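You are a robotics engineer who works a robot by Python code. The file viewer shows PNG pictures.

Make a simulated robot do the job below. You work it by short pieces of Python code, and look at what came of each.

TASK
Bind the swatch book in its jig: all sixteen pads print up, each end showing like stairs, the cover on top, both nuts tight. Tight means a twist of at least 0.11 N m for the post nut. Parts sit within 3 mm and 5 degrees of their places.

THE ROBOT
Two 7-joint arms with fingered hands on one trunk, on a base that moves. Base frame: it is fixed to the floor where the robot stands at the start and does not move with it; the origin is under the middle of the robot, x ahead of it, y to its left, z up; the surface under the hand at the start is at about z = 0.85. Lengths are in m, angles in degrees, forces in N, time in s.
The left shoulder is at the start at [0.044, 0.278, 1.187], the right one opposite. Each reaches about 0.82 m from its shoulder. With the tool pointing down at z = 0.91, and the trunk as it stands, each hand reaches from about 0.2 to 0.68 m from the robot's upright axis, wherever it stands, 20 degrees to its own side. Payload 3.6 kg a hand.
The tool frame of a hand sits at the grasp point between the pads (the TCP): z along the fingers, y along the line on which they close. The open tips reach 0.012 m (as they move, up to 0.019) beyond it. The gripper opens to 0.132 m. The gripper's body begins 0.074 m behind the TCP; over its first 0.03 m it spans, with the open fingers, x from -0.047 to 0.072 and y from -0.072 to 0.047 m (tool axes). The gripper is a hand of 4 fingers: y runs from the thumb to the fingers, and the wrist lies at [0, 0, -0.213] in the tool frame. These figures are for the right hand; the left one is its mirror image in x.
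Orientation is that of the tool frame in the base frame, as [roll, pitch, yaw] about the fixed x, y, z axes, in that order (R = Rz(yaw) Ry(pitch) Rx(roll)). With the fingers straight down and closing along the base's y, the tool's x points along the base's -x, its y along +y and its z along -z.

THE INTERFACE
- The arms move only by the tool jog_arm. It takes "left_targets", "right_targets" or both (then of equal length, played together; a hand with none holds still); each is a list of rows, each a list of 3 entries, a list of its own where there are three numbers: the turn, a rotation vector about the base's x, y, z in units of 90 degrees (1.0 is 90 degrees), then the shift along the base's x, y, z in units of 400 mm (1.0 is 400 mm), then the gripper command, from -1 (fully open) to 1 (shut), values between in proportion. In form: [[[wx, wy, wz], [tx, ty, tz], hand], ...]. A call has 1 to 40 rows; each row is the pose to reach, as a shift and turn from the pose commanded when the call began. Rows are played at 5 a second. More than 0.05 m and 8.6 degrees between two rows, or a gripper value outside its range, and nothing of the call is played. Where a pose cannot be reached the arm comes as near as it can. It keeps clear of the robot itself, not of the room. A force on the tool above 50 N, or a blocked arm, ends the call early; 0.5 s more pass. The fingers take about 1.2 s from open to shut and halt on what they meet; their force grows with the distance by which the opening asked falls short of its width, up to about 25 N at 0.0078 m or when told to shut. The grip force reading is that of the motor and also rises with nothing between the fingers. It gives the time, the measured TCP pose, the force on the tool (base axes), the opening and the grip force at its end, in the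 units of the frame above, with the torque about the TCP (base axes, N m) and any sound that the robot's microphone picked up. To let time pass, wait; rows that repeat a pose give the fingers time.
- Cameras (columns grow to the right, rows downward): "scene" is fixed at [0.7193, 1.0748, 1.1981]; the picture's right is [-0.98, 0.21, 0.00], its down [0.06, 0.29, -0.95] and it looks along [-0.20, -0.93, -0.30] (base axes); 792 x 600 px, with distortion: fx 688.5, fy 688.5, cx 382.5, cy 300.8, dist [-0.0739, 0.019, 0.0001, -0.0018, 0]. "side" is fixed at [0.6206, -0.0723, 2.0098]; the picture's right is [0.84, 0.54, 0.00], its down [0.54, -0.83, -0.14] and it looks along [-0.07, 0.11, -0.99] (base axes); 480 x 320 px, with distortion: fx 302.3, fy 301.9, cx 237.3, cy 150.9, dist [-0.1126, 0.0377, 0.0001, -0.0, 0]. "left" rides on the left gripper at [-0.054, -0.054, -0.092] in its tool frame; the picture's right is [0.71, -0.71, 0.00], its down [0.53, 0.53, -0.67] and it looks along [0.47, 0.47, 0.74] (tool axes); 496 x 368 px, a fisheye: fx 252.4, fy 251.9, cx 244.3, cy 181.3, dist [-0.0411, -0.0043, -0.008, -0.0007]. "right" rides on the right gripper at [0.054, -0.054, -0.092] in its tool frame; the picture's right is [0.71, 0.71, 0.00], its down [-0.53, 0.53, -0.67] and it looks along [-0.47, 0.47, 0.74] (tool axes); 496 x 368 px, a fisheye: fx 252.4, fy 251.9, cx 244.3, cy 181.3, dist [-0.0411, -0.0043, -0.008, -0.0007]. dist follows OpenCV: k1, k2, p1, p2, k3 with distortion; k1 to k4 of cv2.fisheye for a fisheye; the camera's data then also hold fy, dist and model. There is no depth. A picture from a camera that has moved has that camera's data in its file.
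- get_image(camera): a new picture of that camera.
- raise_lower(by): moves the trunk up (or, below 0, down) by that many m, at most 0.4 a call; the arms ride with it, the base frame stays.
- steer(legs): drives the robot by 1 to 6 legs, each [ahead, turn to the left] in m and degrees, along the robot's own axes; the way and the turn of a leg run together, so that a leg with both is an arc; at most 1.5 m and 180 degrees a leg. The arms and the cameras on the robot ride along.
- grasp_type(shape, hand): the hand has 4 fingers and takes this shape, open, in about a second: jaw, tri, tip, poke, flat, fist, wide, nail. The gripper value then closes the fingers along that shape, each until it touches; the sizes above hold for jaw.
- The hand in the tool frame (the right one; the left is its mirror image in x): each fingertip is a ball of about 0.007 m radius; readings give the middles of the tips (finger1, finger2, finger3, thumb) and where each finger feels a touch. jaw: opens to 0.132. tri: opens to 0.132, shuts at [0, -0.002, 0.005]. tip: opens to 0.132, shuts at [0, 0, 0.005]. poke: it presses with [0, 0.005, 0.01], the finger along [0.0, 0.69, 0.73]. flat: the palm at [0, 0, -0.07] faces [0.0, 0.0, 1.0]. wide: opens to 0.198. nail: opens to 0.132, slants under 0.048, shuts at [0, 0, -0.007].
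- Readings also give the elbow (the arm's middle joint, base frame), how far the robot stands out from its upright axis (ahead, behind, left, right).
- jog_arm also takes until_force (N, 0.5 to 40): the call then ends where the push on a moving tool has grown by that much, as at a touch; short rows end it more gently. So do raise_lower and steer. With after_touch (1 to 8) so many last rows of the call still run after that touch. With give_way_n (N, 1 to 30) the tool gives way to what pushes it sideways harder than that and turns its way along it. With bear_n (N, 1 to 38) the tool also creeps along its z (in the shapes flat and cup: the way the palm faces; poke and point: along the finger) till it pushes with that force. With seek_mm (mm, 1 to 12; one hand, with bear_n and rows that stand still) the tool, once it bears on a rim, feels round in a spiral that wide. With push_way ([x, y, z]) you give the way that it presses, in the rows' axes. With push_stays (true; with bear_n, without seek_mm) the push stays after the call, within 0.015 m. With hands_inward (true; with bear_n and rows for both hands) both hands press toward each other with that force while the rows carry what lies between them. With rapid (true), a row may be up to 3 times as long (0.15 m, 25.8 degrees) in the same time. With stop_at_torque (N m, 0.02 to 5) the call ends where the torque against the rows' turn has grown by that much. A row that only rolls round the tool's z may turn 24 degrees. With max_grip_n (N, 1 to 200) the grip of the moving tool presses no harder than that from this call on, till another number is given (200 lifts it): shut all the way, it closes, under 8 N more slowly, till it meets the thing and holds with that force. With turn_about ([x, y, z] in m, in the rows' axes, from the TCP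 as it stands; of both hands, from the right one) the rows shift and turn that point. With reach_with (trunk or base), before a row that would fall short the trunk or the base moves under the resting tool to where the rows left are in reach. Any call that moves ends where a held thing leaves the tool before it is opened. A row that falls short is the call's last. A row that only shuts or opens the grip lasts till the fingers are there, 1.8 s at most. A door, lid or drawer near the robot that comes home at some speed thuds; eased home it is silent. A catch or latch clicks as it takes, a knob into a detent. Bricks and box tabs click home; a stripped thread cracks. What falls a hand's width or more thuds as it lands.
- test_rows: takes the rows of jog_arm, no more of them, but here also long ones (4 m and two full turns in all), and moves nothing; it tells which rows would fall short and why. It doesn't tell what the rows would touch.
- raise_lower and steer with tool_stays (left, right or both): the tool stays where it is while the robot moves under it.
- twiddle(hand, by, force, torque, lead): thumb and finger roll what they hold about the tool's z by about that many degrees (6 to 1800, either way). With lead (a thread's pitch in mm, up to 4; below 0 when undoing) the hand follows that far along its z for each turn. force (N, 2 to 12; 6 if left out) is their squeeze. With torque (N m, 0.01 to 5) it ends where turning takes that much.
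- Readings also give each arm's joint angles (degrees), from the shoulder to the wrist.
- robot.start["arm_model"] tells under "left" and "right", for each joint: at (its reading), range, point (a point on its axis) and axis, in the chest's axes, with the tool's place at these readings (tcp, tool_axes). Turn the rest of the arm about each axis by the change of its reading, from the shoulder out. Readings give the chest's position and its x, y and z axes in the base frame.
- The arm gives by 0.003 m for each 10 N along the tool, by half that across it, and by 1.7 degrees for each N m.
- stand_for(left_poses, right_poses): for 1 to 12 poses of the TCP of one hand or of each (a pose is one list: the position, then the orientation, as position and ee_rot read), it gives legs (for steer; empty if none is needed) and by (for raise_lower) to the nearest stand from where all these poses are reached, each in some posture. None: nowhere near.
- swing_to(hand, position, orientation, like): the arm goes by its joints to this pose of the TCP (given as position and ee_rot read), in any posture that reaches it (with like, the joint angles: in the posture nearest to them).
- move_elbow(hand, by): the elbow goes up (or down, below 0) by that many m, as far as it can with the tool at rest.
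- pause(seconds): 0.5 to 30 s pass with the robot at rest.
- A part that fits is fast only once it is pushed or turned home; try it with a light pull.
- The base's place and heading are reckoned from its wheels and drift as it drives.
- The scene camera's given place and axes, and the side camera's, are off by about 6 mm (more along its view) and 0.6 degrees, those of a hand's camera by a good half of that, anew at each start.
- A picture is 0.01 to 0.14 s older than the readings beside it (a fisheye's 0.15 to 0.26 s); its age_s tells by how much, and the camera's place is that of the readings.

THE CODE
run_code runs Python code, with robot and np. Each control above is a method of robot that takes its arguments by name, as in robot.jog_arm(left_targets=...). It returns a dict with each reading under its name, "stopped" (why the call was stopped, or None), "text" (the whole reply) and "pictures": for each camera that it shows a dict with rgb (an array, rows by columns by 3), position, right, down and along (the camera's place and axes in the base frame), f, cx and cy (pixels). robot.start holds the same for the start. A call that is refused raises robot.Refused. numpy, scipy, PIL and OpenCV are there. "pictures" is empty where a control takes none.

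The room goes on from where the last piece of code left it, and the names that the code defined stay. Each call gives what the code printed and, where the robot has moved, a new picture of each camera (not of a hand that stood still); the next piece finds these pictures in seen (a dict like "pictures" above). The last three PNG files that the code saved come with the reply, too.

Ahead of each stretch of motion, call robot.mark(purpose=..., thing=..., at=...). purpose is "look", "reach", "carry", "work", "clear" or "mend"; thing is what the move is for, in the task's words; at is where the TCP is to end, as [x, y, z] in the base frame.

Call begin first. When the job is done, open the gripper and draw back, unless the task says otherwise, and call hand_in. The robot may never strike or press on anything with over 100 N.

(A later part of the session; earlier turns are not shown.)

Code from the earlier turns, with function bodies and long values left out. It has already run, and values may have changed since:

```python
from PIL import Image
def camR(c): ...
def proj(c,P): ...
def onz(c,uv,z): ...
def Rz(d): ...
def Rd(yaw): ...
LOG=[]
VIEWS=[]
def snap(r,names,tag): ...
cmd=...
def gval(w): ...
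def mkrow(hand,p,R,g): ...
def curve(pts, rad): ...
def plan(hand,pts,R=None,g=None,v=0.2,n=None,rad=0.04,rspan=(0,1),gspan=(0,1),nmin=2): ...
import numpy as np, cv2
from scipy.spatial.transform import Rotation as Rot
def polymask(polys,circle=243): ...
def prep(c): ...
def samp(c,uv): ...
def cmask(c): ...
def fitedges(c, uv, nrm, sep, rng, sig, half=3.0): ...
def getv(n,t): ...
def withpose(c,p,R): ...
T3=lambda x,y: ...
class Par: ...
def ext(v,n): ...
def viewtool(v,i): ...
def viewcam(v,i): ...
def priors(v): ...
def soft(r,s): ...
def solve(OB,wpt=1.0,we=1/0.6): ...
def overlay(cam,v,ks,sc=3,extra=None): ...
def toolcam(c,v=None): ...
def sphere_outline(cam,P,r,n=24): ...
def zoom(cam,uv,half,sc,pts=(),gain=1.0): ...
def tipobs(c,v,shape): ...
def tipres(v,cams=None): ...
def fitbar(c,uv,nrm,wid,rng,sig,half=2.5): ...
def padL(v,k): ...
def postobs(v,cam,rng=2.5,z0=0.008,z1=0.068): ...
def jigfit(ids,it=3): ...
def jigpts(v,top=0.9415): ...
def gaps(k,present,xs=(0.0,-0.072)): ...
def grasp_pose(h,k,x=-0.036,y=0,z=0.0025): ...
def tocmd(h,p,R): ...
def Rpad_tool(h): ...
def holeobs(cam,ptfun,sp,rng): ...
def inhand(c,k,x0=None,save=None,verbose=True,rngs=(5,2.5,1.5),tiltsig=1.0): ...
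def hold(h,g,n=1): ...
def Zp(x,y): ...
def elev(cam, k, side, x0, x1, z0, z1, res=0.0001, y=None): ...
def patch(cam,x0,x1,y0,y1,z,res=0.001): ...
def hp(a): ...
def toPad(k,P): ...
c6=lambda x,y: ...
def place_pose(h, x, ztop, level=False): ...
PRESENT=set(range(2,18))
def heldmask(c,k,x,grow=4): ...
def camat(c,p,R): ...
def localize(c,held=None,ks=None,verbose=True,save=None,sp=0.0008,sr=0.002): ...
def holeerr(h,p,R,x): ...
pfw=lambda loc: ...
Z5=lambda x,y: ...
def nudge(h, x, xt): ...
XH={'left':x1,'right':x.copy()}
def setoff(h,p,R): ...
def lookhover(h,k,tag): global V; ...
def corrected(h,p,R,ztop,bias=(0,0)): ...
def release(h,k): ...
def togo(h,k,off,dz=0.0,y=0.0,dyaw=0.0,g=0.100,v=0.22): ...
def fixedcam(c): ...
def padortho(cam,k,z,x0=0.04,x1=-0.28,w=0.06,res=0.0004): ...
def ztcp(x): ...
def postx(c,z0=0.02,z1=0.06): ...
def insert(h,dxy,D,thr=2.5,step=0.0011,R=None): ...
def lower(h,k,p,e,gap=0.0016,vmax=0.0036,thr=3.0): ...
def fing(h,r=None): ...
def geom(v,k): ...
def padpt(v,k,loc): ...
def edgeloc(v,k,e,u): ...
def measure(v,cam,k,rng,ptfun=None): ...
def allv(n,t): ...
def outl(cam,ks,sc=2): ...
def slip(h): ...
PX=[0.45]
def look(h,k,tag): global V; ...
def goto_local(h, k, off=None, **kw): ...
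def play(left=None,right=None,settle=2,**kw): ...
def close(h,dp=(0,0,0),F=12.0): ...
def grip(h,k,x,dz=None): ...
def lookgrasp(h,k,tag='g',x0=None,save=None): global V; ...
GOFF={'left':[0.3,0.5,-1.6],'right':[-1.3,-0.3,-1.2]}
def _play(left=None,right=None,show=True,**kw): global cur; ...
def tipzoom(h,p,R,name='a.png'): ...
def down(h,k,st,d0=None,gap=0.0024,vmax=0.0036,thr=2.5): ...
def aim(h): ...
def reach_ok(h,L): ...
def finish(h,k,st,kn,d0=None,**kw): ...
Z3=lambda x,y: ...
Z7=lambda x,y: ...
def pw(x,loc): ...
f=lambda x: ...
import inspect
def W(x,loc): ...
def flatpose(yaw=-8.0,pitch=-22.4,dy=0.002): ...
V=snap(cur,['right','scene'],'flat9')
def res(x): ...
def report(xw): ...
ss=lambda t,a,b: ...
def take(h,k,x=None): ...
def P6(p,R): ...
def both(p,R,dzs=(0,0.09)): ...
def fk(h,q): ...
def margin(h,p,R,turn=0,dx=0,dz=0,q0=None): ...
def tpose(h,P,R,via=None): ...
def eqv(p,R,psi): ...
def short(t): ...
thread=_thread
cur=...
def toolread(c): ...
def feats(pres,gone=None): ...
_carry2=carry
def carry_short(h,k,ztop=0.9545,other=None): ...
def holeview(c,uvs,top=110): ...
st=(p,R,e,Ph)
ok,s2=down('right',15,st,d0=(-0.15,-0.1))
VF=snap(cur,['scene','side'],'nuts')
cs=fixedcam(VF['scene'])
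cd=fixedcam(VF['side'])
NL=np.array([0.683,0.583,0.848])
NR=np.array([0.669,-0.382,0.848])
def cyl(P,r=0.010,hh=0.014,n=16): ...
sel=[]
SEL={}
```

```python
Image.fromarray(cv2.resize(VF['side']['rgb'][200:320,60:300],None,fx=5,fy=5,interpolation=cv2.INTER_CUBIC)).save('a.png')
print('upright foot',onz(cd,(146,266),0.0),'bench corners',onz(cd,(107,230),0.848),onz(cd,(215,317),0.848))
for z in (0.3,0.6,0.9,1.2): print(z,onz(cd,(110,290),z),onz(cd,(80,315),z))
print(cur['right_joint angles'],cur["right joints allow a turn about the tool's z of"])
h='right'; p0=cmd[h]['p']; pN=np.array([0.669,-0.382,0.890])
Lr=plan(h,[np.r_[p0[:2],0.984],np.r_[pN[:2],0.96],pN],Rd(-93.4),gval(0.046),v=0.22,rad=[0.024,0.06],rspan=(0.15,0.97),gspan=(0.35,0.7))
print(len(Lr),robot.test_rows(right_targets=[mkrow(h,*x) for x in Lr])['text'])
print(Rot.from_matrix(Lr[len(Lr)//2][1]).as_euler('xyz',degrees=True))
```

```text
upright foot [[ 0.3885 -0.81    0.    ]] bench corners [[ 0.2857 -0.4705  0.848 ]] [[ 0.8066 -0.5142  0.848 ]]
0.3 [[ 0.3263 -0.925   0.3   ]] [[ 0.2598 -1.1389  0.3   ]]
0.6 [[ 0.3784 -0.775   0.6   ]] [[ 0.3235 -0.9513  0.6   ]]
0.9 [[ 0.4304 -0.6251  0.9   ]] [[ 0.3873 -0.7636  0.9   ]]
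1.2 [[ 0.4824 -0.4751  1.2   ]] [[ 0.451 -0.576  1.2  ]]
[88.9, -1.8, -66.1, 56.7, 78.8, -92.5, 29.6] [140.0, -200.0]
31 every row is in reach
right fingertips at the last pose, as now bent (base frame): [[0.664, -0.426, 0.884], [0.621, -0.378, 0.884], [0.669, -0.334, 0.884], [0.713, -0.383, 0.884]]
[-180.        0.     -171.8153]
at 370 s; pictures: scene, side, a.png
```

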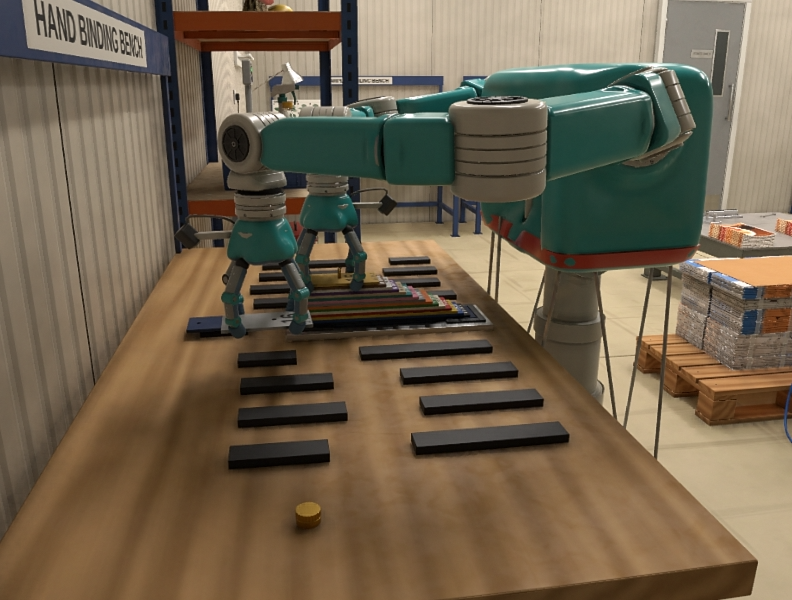

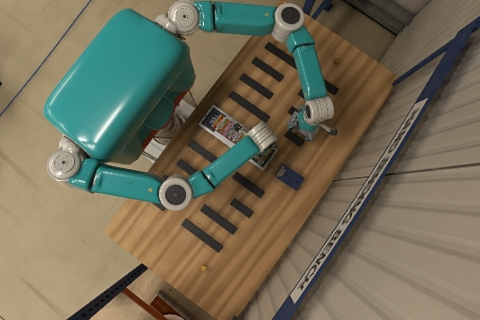

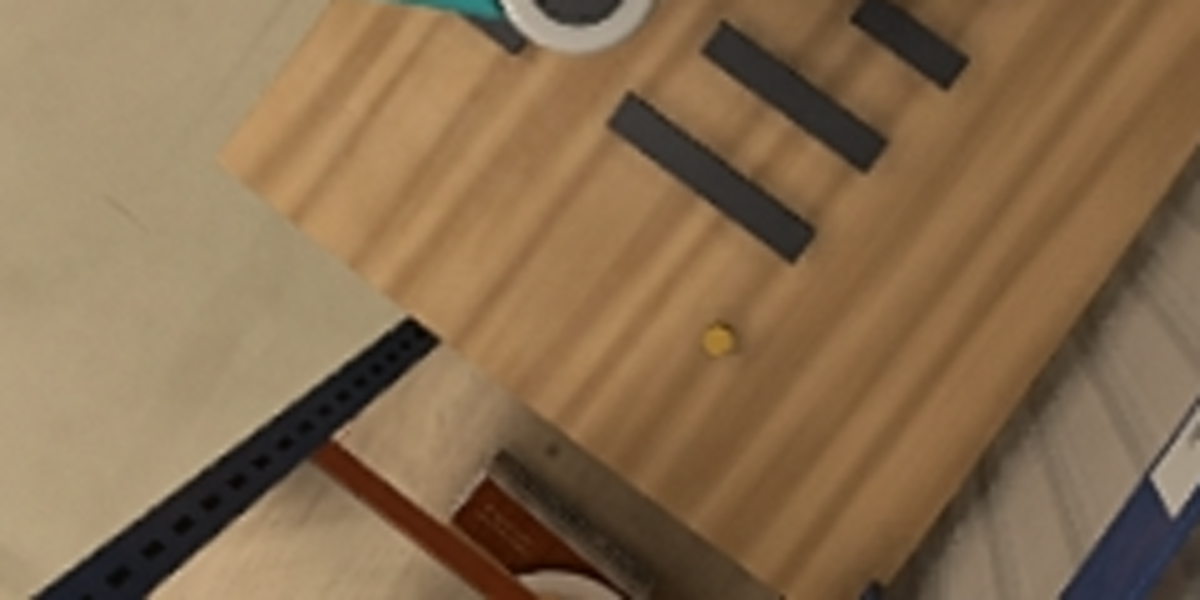

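```python
def trap(t,a=0.2):
    t=np.clip(t,0,1); k=1/(1-a)
    return np.where(t<a,k*t*t/(2*a),np.where(t>1-a,1-k*(1-t)**2/(2*a),k*(t-a/2)))
def planw(h,pts,ang,g,n,rad,rspan=(0.12,1),gspan=(0.35,0.7)):
    # like plan, with a turn of ang degrees about the vertical at an even rate
    L=plan(h,pts,None,g,n=n,rad=rad,gspan=gspan); R0=cmd[h]['R']
    return [(p,Rz(ang*float(trap(((i+1)/n-rspan[0])/(rspan[1]-rspan[0]))))@R0,gg) for i,(p,R,gg) in enumerate(L)]
release('right',15)
h='right'; p0=cmd[h]['p']; pN=np.array([0.6705,-0.3835,0.890])
Lr=planw(h,[np.r_[p0[:2],0.984],np.r_[pN[:2],0.96],pN],135,gval(0.046),24,[0.024,0.06])
def carry(h,k,ztop=0.9545,other=None):
    p,R=place_pose(h,XH[h],ztop); pc,Rc=tocmd(h,p,R); p0=cmd[h]['p']
    robot.mark(purpose='carry',thing='pad %d'%k,at=[float(a) for a in pc])
    L=plan(h,[np.r_[p0[:2],0.974],np.r_[pc[:2],0.974],pc],Rc,n=12,rad=[0.04,0.014],rspan=(0.1,0.8))
    assert reach_ok(h,L) and reach_ok('right',Lr)
    r=play(left=hold(h,cmd[h]['g'],12)+L,right=Lr); fing(h); return r
PX[0]=1.1
st=thread('left',16)
carry=_carry2
```

```text
right t 372.0 cmd [0.6004 0.0936 0.9308] meas [0.5984, 0.095, 0.929] [179.9, -0.1, 131.5] F [-0.13, -0.03, 0.19] w 0.1002 0.0
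left hand would fall short: row 8, 9, 10, 11, 12 (row 8: the arm would meet the other arm; short by 0.026 m and 0.0 degrees; the last pose is in reach with the trunk moved by -0.2 m; with reach_with the robot looks for a place from which the rows are in reach)
Traceback (most recent call last):
  File "code109", line 18, in <module>
    st=thread('left',16)
  File "code53", line 21, in thread
    OFF[h]=JOFF[h]; r=carry(h,k,ztop=0.9515); PRESENT.discard(k)
                      ~~~~~^^^^^^^^^^^^^^^^^
  File "code109", line 15, in carry
    assert reach_ok(h,L) and reach_ok('right',Lr)
           ^^^^^^^^^^^^^^^^^^^^^^^^^^^^^^^^^^^^^^
AssertionError
at 372 s; pictures: scene, right, side
```

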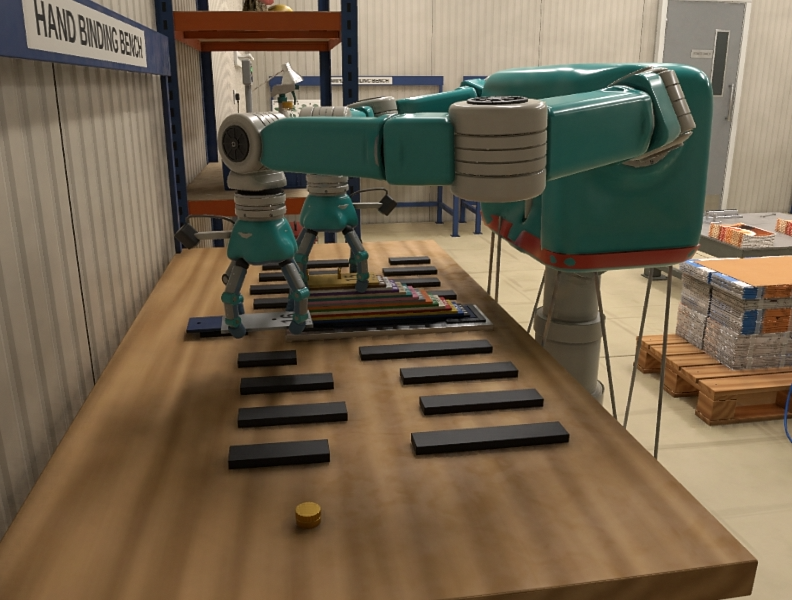

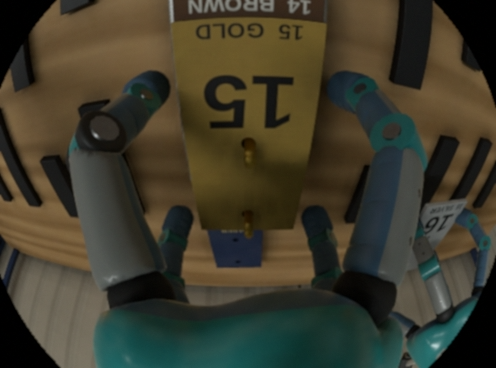

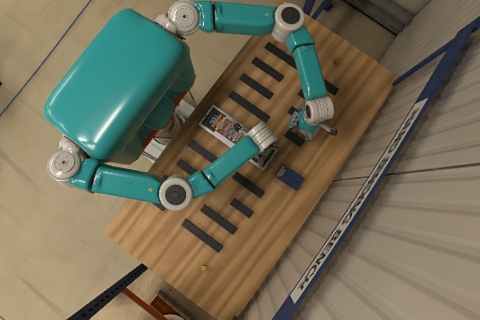

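```python
robot.mark(purpose='reach',thing='post nut',at=[float(a) for a in pN])
assert reach_ok('right',Lr)
play(right=Lr); VN=snap(cur,['right'],'nutR0')
carry=carry_short
st=thread('left',16)
carry=_carry2
```

```text
right t 377.7 cmd [ 0.6705 -0.3835  0.89  ] meas [0.6668, -0.3831, 0.8898] [180.0, -0.2, -93.6] F [-0.02, -0.06, -0.11] w 0.045 0.0
left t 380.4 cmd [0.5929 0.098  0.9582] meas [0.5956, 0.0964, 0.9569] [-179.7, 0.2, -137.5] F [-0.11, 0.04, -0.36] w 0.0796 12.2
 touch z [4.7, 4.6, 5.4, 4.9]
loc left [0.5949 0.0963 0.955 ] [-179.82    0.15 -137.31] vs reading [-0.79 -0.5  -1.4 ] [0.05 0.17 0.17] n 143 med 0.39 sd [0.59 0.23 0.22]
holes minus posts mm [[0.75, -0.38], [0.73, -0.84]] top z [0.9504 0.9498]
 print moved px [-0.07 -0.1 ] 0.998
left t 383.1 cmd [0.5925 0.0984 0.9476] meas [0.5946, 0.0977, 0.9473] [-179.7, 0.2, -138.0] F [-0.4, -0.6, 0.8] w 0.0797 12.0
STOPPED stopped in row 11 (left hand): the force on the tool changed by as much as 
loc left [0.5949 0.0973 0.9459] [-179.82    0.19 -137.88] vs reading [-0.46 -0.67 -0.53] [0.05 0.13 0.11] n 140 med 0.33 sd [0.5  0.22 0.2 ]
holes minus posts mm [[0.72, 0.25], [0.73, 0.28]] top z [0.9413 0.9407]
 print moved px [-0.05  0.01] 0.999
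CHECK
at 383 s; pictures: scene, right, left, side, a.png
```

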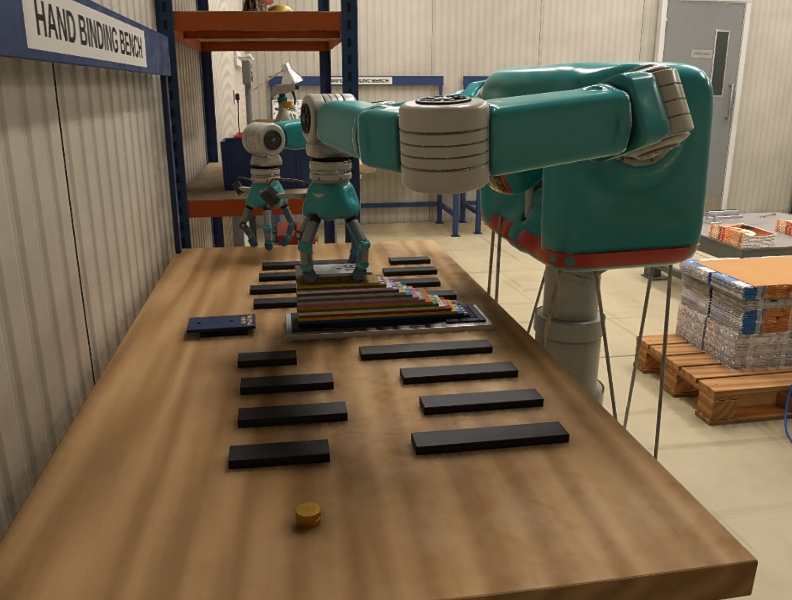

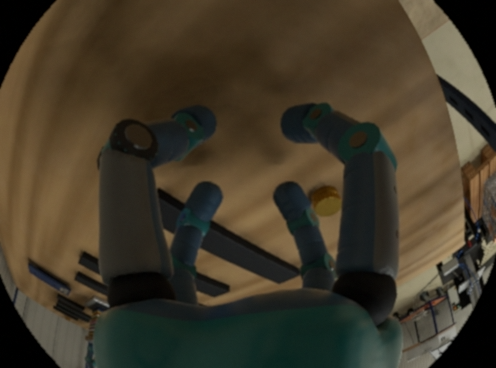

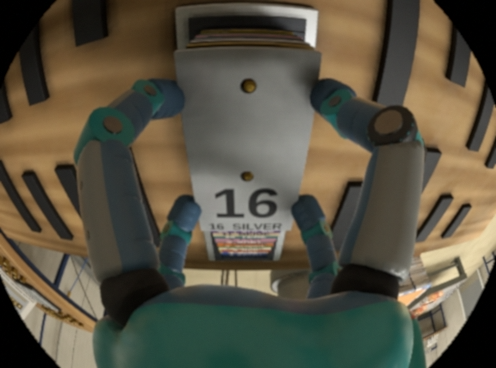

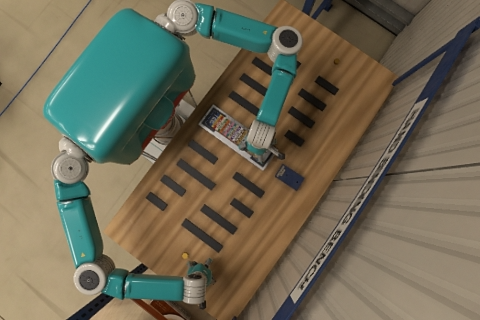

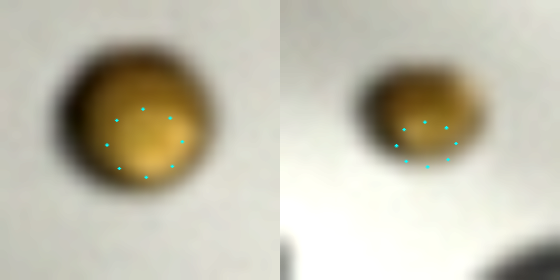

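```python
V3=snap(cur,['right','scene','side'],'nutR1'); cd=fixedcam(V3['side']); cs=fixedcam(V3['scene'])
c=V3['right']; pr,Rr=toolread(c); camr=camat(c,pr,Rr)
print(pr,Rot.from_matrix(Rr).as_euler('xyz',degrees=True),c['position'],c['along'])
print('nut by right cam',onz(camr,(326,203),0.860),'by side',onz(cd,(185,256),0.860))
print(LOG[-3]['text'])
Image.fromarray(np.hstack([zoom(VN['right'],(320,200),50,6,[],1.8),zoom(camr,(320,200),50,6,[],1.8)])).save('a.png')
Image.fromarray(np.hstack([zoom(VF['side'],(195,265),40,8,[],1.3),zoom(cd,(195,265),40,8,[(np.array([NR]),(0,255,255))],1.3)])).save('b.png')
Image.fromarray(zoom(cs,(280,235),60,8,[(cyl(NR),(0,255,255))],1.3)).save('c.png')
```

```text
[ 0.668  -0.3826  0.889 ] [179.9312  -0.2107 -93.5754] [ 0.7189 -0.4395  0.9812] [-0.4445  0.4983 -0.7444]
nut by right cam [[ 0.5884 -0.3799  0.86  ]] by side [[ 0.5908 -0.3822  0.86  ]]
clock: 377.7
left_position: [0.6999, 0.2576, 0.929]
left_ee_rot: [-179.9, 0.1, -135.7]
left_force: [-0.3, -0.8, -0.3]
left_mean force: [-0.15, 0.17, -0.02]
left_wrist_torque: [-0.01, -0.02, -0.01]
left_grip_width: 0.0794
left_gripper_force: 11.8
left_shape: jaw
left_fingertips: [[-0.0459, 0.001, 0.0053], [0.0006, 0.0467, 0.0047], [0.0461, -0.0003, 0.005], [-0.0009, -0.0473, 0.0056]]
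left_touch: [[-0.043, -0.0024, 0.0056], [0.0038, 0.0441, 0.0046], [0.0439, 0.0039, 0.0047], [-0.0028, -0.0454, 0.0049]]
left_joint angles: [71.8, 53.7, -64.0, 83.1, -94.9, 89.6, 0.0]
left_elbow: [0.476, 0.4439, 1.1439]
right_position: [0.6668, -0.3831, 0.8898]
right_ee_rot: [180.0, -0.2, -93.6]
right_force: [0.5, -0.1, 0.0]
right_mean force: [-0.02, -0.06, -0.11]
right_wrist_torque: [0.02, -0.01, 0.0]
right_grip_width: 0.045
right_gripper_force: 0.0
right_shape: jaw
right_fingertips: [[0.03, 0.0002, 0.0065], [0.0001, 0.0286, 0.0042], [-0.0296, -0.0005, 0.0055], [-0.0008, -0.0296, 0.0058]]
right_joint angles: [63.9, 58.7, -61.1, 79.6, 82.6, -86.5, -146.7]
right_elbow: [0.4021, -0.4967, 1.1218]
right joints allow a turn about the tool's z of: [320.0, -20.0]
trunk travel left (down, up): [-0.434, 0.241]
robot x, y, heading: [0.1565, -0.0002, -2.7]
stands out: [0.64, 0.255, 0.525, 0.555]
chest position: [0.1597, 0.0011, 1.1593]
chest axes: [[0.9985, -0.0482, -0.0262], [0.0482, 0.9988, 0.0], [0.0261, -0.0013, 0.9997]]
at 383 s; pictures: a.png, b.png, c.png
```

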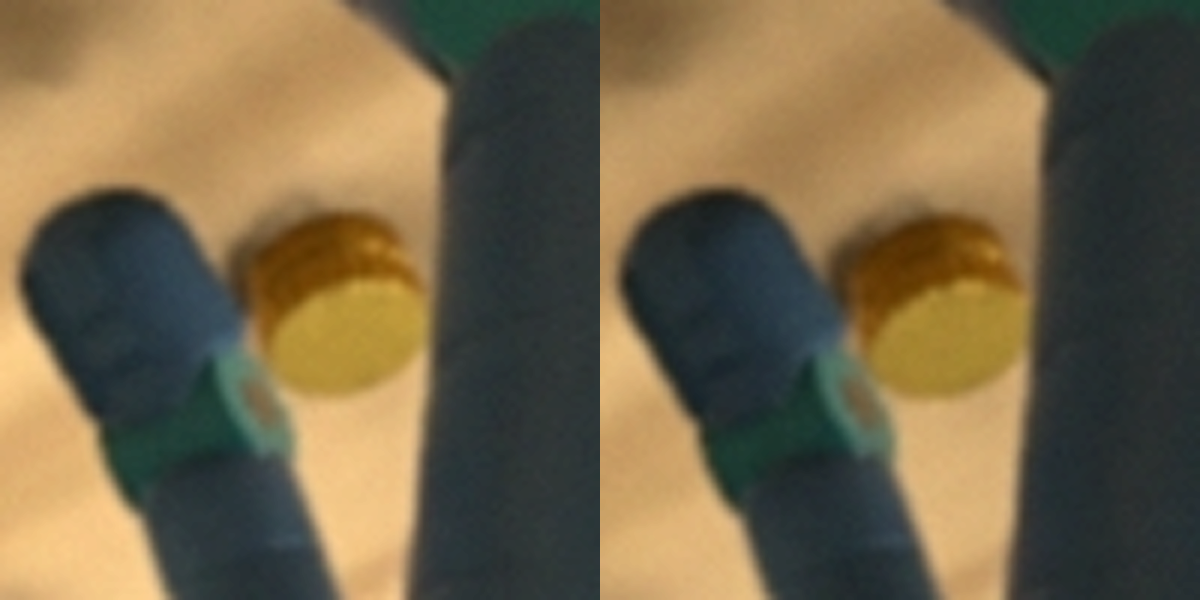

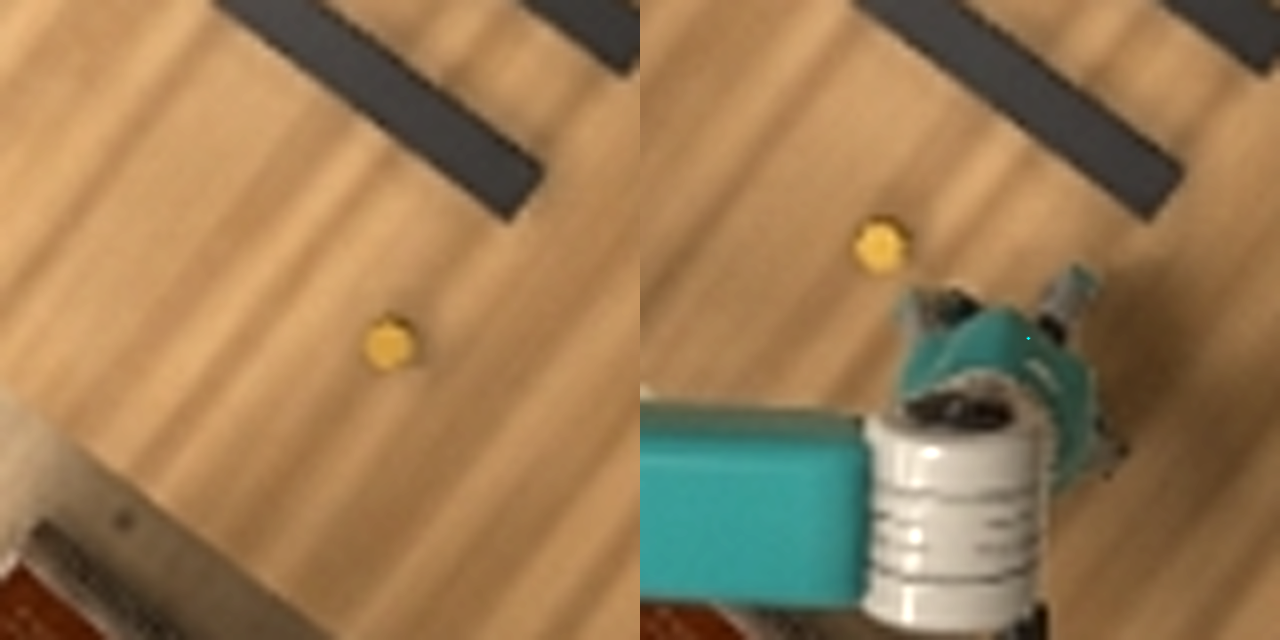

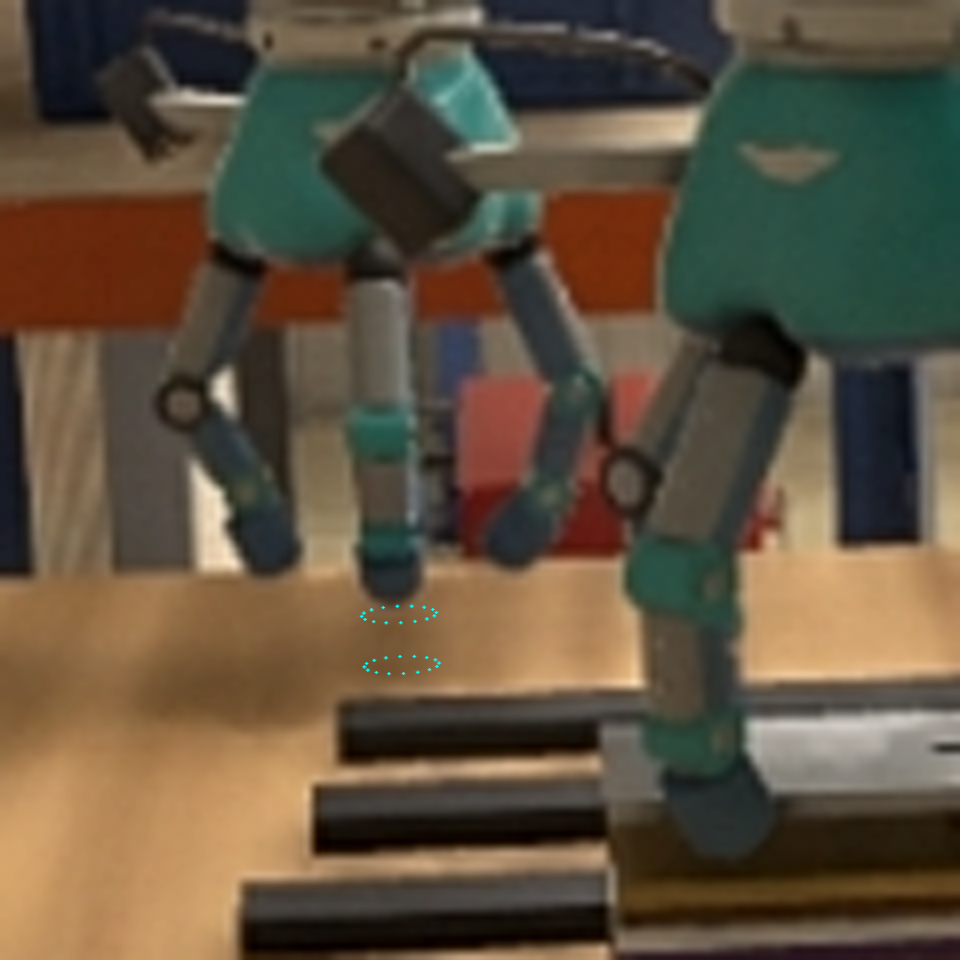

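```python
h='left'; k=16
p,R=localize([c for c in VIEWS if c['name']=='left'][-1],held=(k,XH[h]),ks=feats(PRESENT,k),verbose=False); e,Ph=holeerr(h,p,R,XH[h]); st=(p,R,e,Ph)
robot.mark(purpose='carry',thing='pad 16',at=[0.5922,0.098,0.936])
ok,s2=down(h,k,st,d0=(-0.3,-0.45)); print(ok)
if ok:
    release(h,k)
    GOFF['left']=[1.8,-0.8,-1.8]
    L=togo(h,17,GOFF[h],g=0.106)
    NR=np.array([0.5888,-0.380,0.848])
    Lr=plan('right',[np.r_[NR[:2]+[0.002,-0.001],0.884]],n=8)
    if reach_ok(h,L) and reach_ok('right',Lr):
        play(left=L,right=Lr); x=lookgrasp(h,17,save='a.png'); print(ztcp(x),cur['left_joint angles'])
```

```text
holes minus posts mm [[0.72, 0.25], [0.73, 0.28]] top z [0.9413 0.9407]
left t 385.5 cmd [0.5922 0.0979 0.9431] meas [0.5945, 0.0964, 0.9428] [-179.8, 0.2, -137.9] F [0.0, -0.2, 1.5] w 0.0797 11.9
STOPPED stopped in row 10 (left hand): the force on the tool changed by as much as 
 touch z [4.9, 4.6, 5.0, 5.5]
loc left [0.5943 0.0972 0.9421] [-179.87    0.09 -137.8 ] vs reading [-0.77 -0.6   0.15] [0.02 0.18 0.14] n 147 med 0.37 sd [0.58 0.21 0.19]
holes minus posts mm [[0.15, 0.18], [0.15, 0.14]] top z [0.9375 0.9369]
 print moved px [-0.04  0.21] 0.998
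 gap mm 10.3 off [ 2.1 -0.8 -1. ]
left t 388.4 cmd [0.5923 0.0976 0.9352] meas [0.5954, 0.0968, 0.9358] [-179.8, 0.2, -137.9] F [-1.0, -0.4, 0.2] w 0.0794 11.9
 touch z [5.0, 5.0, 4.8, 5.0]
loc left [0.596  0.097  0.9347] [-179.89    0.12 -137.79] vs reading [ 0.26 -0.29 -0.2 ] [0.02 0.15 0.13] n 151 med 0.37 sd [0.29 0.19 0.18]
holes minus posts mm [[1.82, 0.01], [1.82, -0.03]] top z [0.9301 0.9296]
 print moved px [-0.09 -0.16] 0.954
 gap mm 2.9 off [ 3.6 -0.6 -0.5]
True
left t 390.0 cmd [0.5923 0.0976 0.9352] meas [0.5954, 0.097, 0.9358] [-179.9, 0.2, -137.9] F [0.18, 0.13, 0.12] w 0.0996 0.0
left t 392.6 cmd [0.7588 0.0762 0.8689] meas [0.7606, 0.0745, 0.8697] [-179.6, 0.4, -136.3] F [-0.01, 0.06, 0.2] w 0.1058 0.0
right t 392.6 cmd [ 0.5908 -0.381   0.884 ] meas [0.5861, -0.3785, 0.8815] [180.0, -0.2, -93.6] F [0.47, -0.02, -0.16] w 0.045 0.0
inhand left 17 hole0 mm [32.31 -0.31 -6.47] rot [ 0.32 -0.   -0.16] r 3.19 {'e0': (35, -0.0, 0.3), 'e2': (24, -0.01, 0.19), 'e3': (27, 0.06, 0.09), 'h0': (20, -0.1, 0.14), 'h1': (20, 0.2, 0.19)}
-0.00646690011078645 [82.0, 14.2, -70.5, 34.9, -98.2, 83.0, -7.7]
at 393 s; pictures: scene, right, left, side, a.png
```

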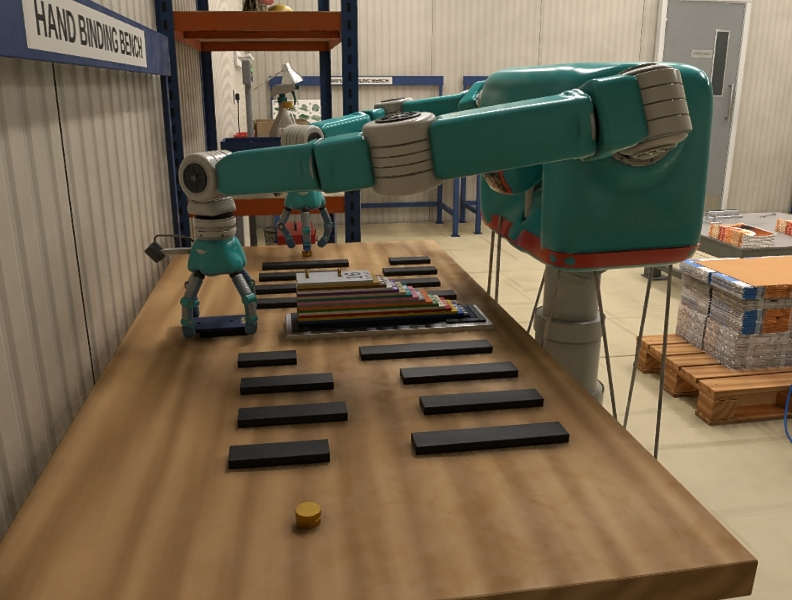

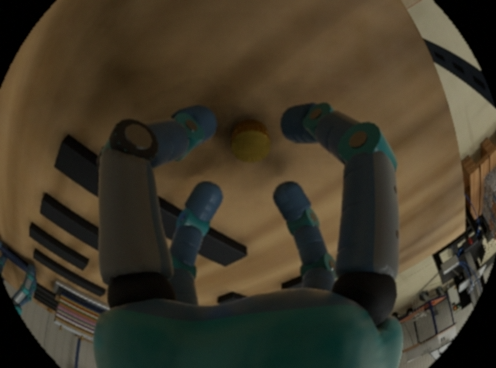

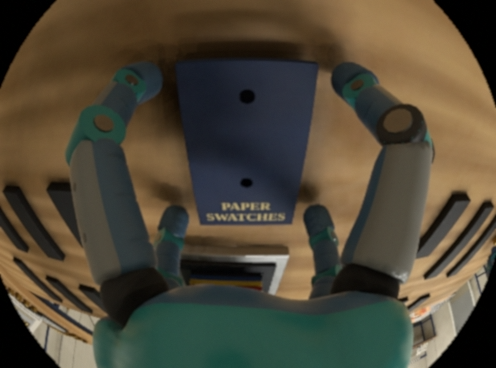

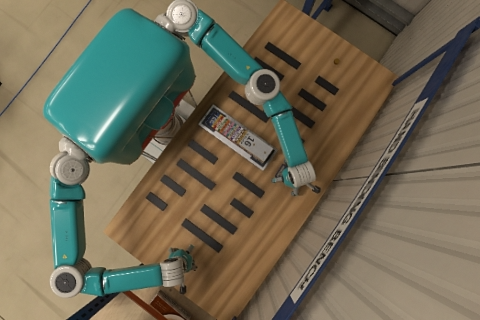

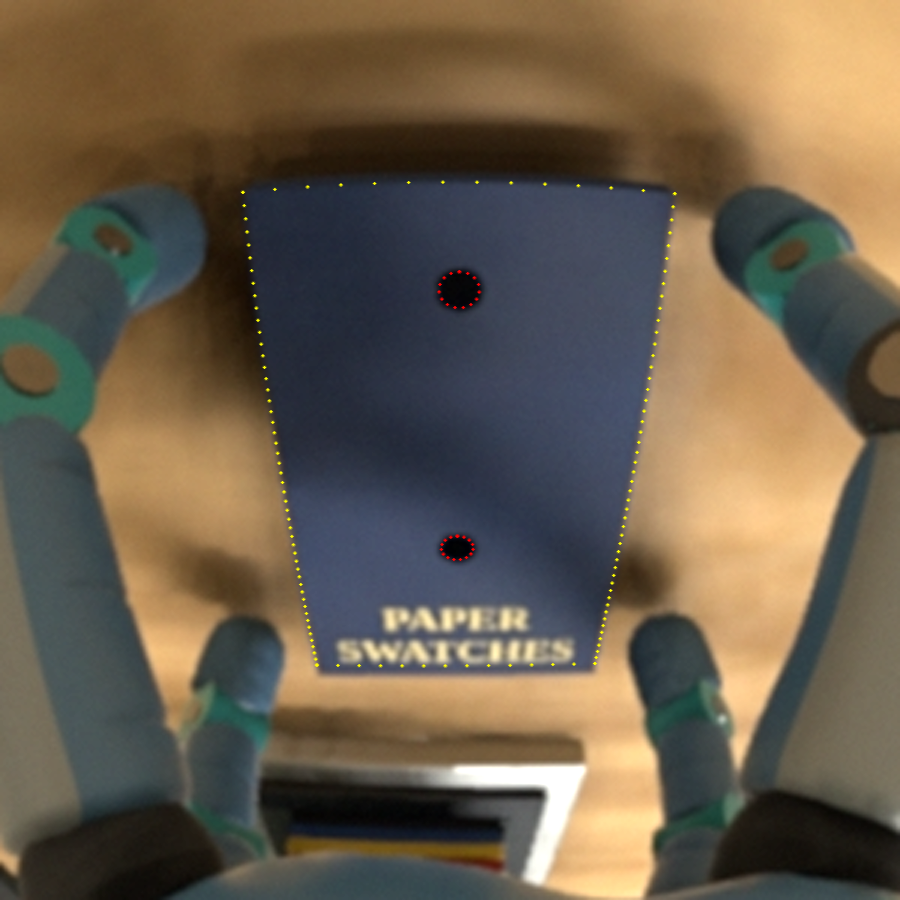

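```python
PX[0]=1.4
st=take('left',17,x)
```

```text
left t 393.6 cmd [0.7573 0.0761 0.8671] meas [0.76, 0.0756, 0.8681] [-179.7, 0.3, -136.1] F [-0.21, 0.06, 0.04] w 0.0895 0.0
inhand left 17 hole0 mm [33.89 -1.12 -4.32] rot [ 0.33  0.15 -0.17] r 3.22 {'e0': (35, 0.02, 0.12), 'e2': (25, -0.06, 0.26), 'e3': (25, -0.0, 0.12), 'h0': (20, -0.1, 0.1), 'h1': (20, 0.12, 0.19)}
 top -4.28
left t 394.6 cmd [0.7573 0.0761 0.8671] meas [0.76, 0.0755, 0.8681] [-179.7, 0.3, -136.2] F [-0.12, 0.09, -0.12] w 0.081 12.8
 touch z [5.8, 5.1, 5.8, 5.5]
inhand left 17 hole0 mm [34.43 -1.66 -4.43] rot [ 0.48  0.39 -1.02] r 3.23 {'e0': (35, 0.03, 0.22), 'e2': (23, -0.07, 0.25), 'e3': (22, 0.04, 0.12), 'h0': (20, -0.08, 0.06), 'h1': (20, 0.13, 0.17)}
grip ok
left t 397.3 cmd [0.596  0.0987 0.9585] meas [0.5993, 0.0989, 0.9589] [-179.8, 0.0, -137.2] F [0.27, -0.22, 0.01] w 0.0807 12.0
 touch z [5.1, 5.1, 4.8, 5.2]
loc left [0.6003 0.0986 0.9567] [-179.91   -0.1  -136.97] vs reading [-0.1  -1.02 -0.89] [0.04 0.16 0.2 ] n 163 med 0.34 sd [0.22 0.23 0.21]
holes minus posts mm [[2.66, 1.53], [2.63, 1.15]] top z [0.9523 0.9526]
 print moved px [ 0.22 -0.12] 0.983
left t 398.6 cmd [0.5936 0.0972 0.9567] meas [0.5983, 0.0953, 0.9574] [-179.7, 0.0, -137.2] F [-0.13, -0.02, -0.19] w 0.0807 11.8
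loc left [0.5979 0.0966 0.9554] [-179.86   -0.08 -137.02] vs reading [-0.22 -0.16 -0.97] [0.08 0.13 0.17] n 153 med 0.32 sd [0.29 0.22 0.21]
holes minus posts mm [[0.3, -0.52], [0.29, -0.86]] top z [0.951  0.9512]
 print moved px [ 0.22 -0.15] 0.981
left t 401.5 cmd [0.5936 0.0976 0.9463] meas [0.5971, 0.0952, 0.9476] [-179.7, 0.0, -137.7] F [-0.3, -0.01, -0.4] w 0.0807 12.3
loc left [0.5962 0.0967 0.9452] [-179.85   -0.1  -137.54] vs reading [-0.68  0.46 -1.49] [0.04 0.17 0.12] n 151 med 0.27 sd [0.34 0.19 0.21]
holes minus posts mm [[-1.45, -0.68], [-1.44, -0.59]] top z [0.9408 0.9411]
 print moved px [ 0.19 -0.1 ] 0.98
at 401 s; pictures: scene, left, side, a.png
```

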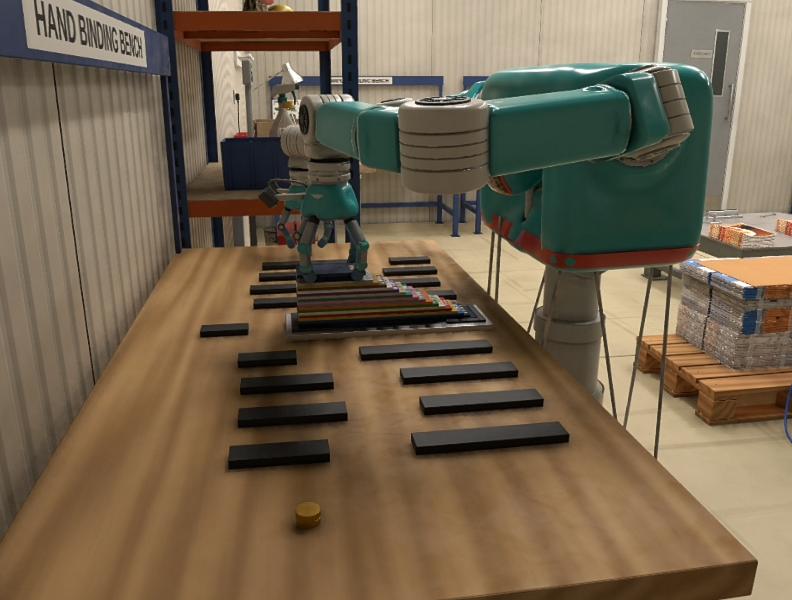

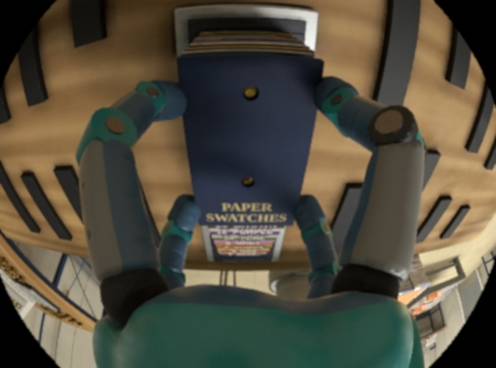

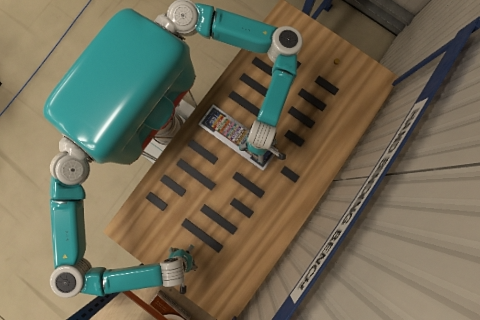

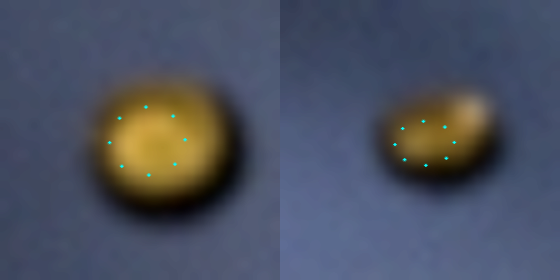

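```python
PX[0]=0.4
robot.mark(purpose='carry',thing='cover',at=[0.594,0.098,0.939])
ok,s2=down('left',17,st,d0=(0.55,0.35)); print(ok)
cs=fixedcam(V['scene']); Image.fromarray(zoom(cs,(345,280),50,10,[],1.8)).save('a.png')
```

```text
left t 404.6 cmd [0.5942 0.0979 0.9391] meas [0.5969, 0.0975, 0.9393] [-179.7, 0.0, -137.7] F [0.3, 0.2, -0.1] w 0.081 11.9
 touch z [4.1, 4.7, 4.9, 4.5]
loc left [0.5964 0.0979 0.9381] [-179.86   -0.06 -137.64] vs reading [-0.57 -0.06 -0.65] [0.09 0.1  0.07] n 148 med 0.34 sd [0.36 0.2  0.19]
holes minus posts mm [[-1.24, 0.5], [-1.23, 0.68]] top z [0.9337 0.934 ]
 print moved px [ 0.18 -0.08] 0.977
 gap mm 2.5 off [ 2.2  0.  -1. ]
True
at 405 s; pictures: scene, left, side, a.png
```

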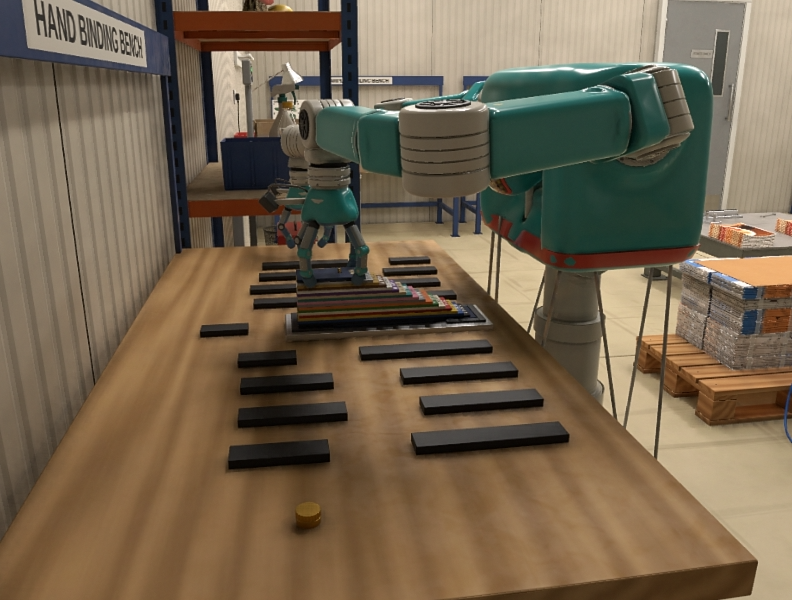

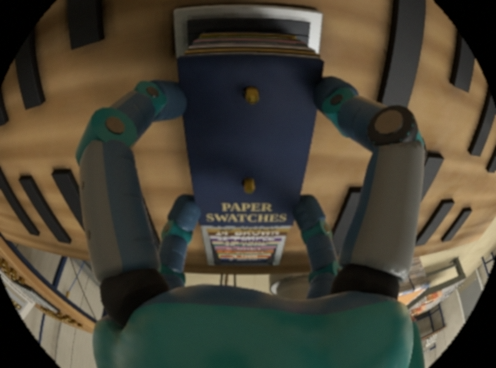

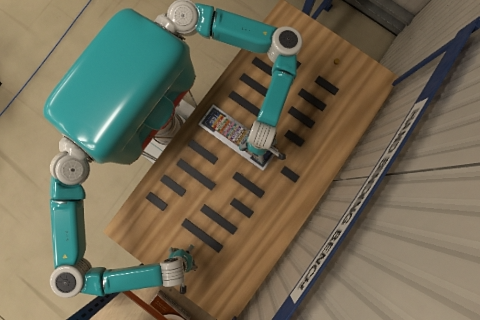

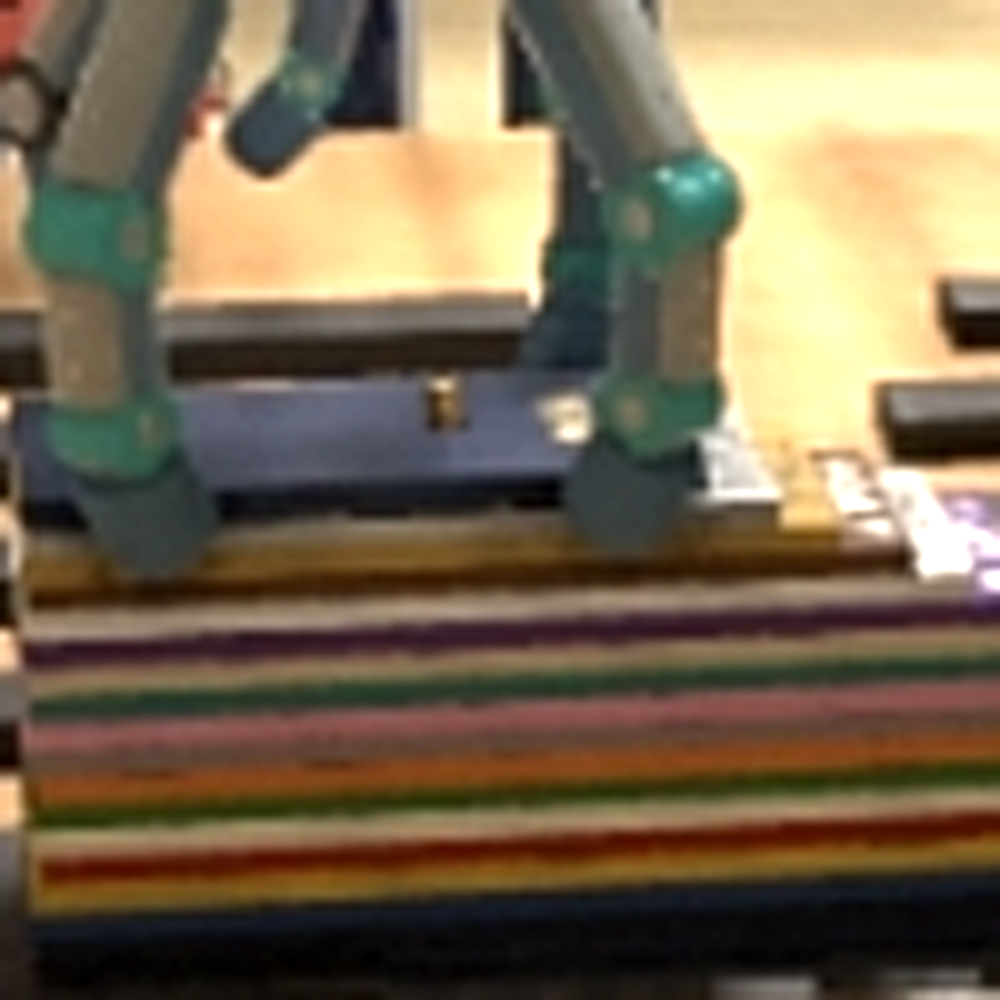

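```python
release('left',17)
VC=snap(cur,['left','right','scene'],'cov')
print(cur['left_joint angles'],cur.get("left joints allow a turn about the tool's z of"))
c=VC['right']; pr,Rr=toolread(c); camr=camat(c,pr,Rr); print(pr)
P=onz(camr,(250.5,146),0.8605)[0]; print(P)
Image.fromarray(zoom(camr,(250,140),36,14,[(cyl(np.r_[P[:2],0.8485],0.0108,0.012,24),(0,255,255))],2.8)).save('a.png')
c=VC['left']; Image.fromarray(np.hstack([zoom(c,(250,95),20,14,[],2.2),zoom(c,(248,184),20,14,[],2.2)])).save('b.png')
x=inhand(c,17,x0=XH['left']+[0.0005,0,-0.0025,0,0,0,0],rngs=(3,1.5),tiltsig=0.4,save='c.png')
```

```text
left t 406.1 cmd [0.5942 0.0979 0.9391] meas [0.597, 0.0976, 0.9394] [-179.7, 0.0, -137.7] F [-0.19, -0.2, 0.0] w 0.1002 0.1
[76.8, 40.6, -66.3, 102.1, -95.6, 93.0, 30.6] [200.0, -140.0]
[ 0.5892 -0.3787  0.8816]
[ 0.5874 -0.3793  0.8605]
inhand left 17 hole0 mm [34.16 -1.65 -5.03] rot [ 0.6   0.06 -0.93] r 3.0 {'e0': (35, 0.01, 0.13), 'e2': (25, 0.02, 0.1), 'e3': (25, 0.03, 0.13)}
at 406 s; pictures: scene, left, side, a.png, b.png, c.png
```

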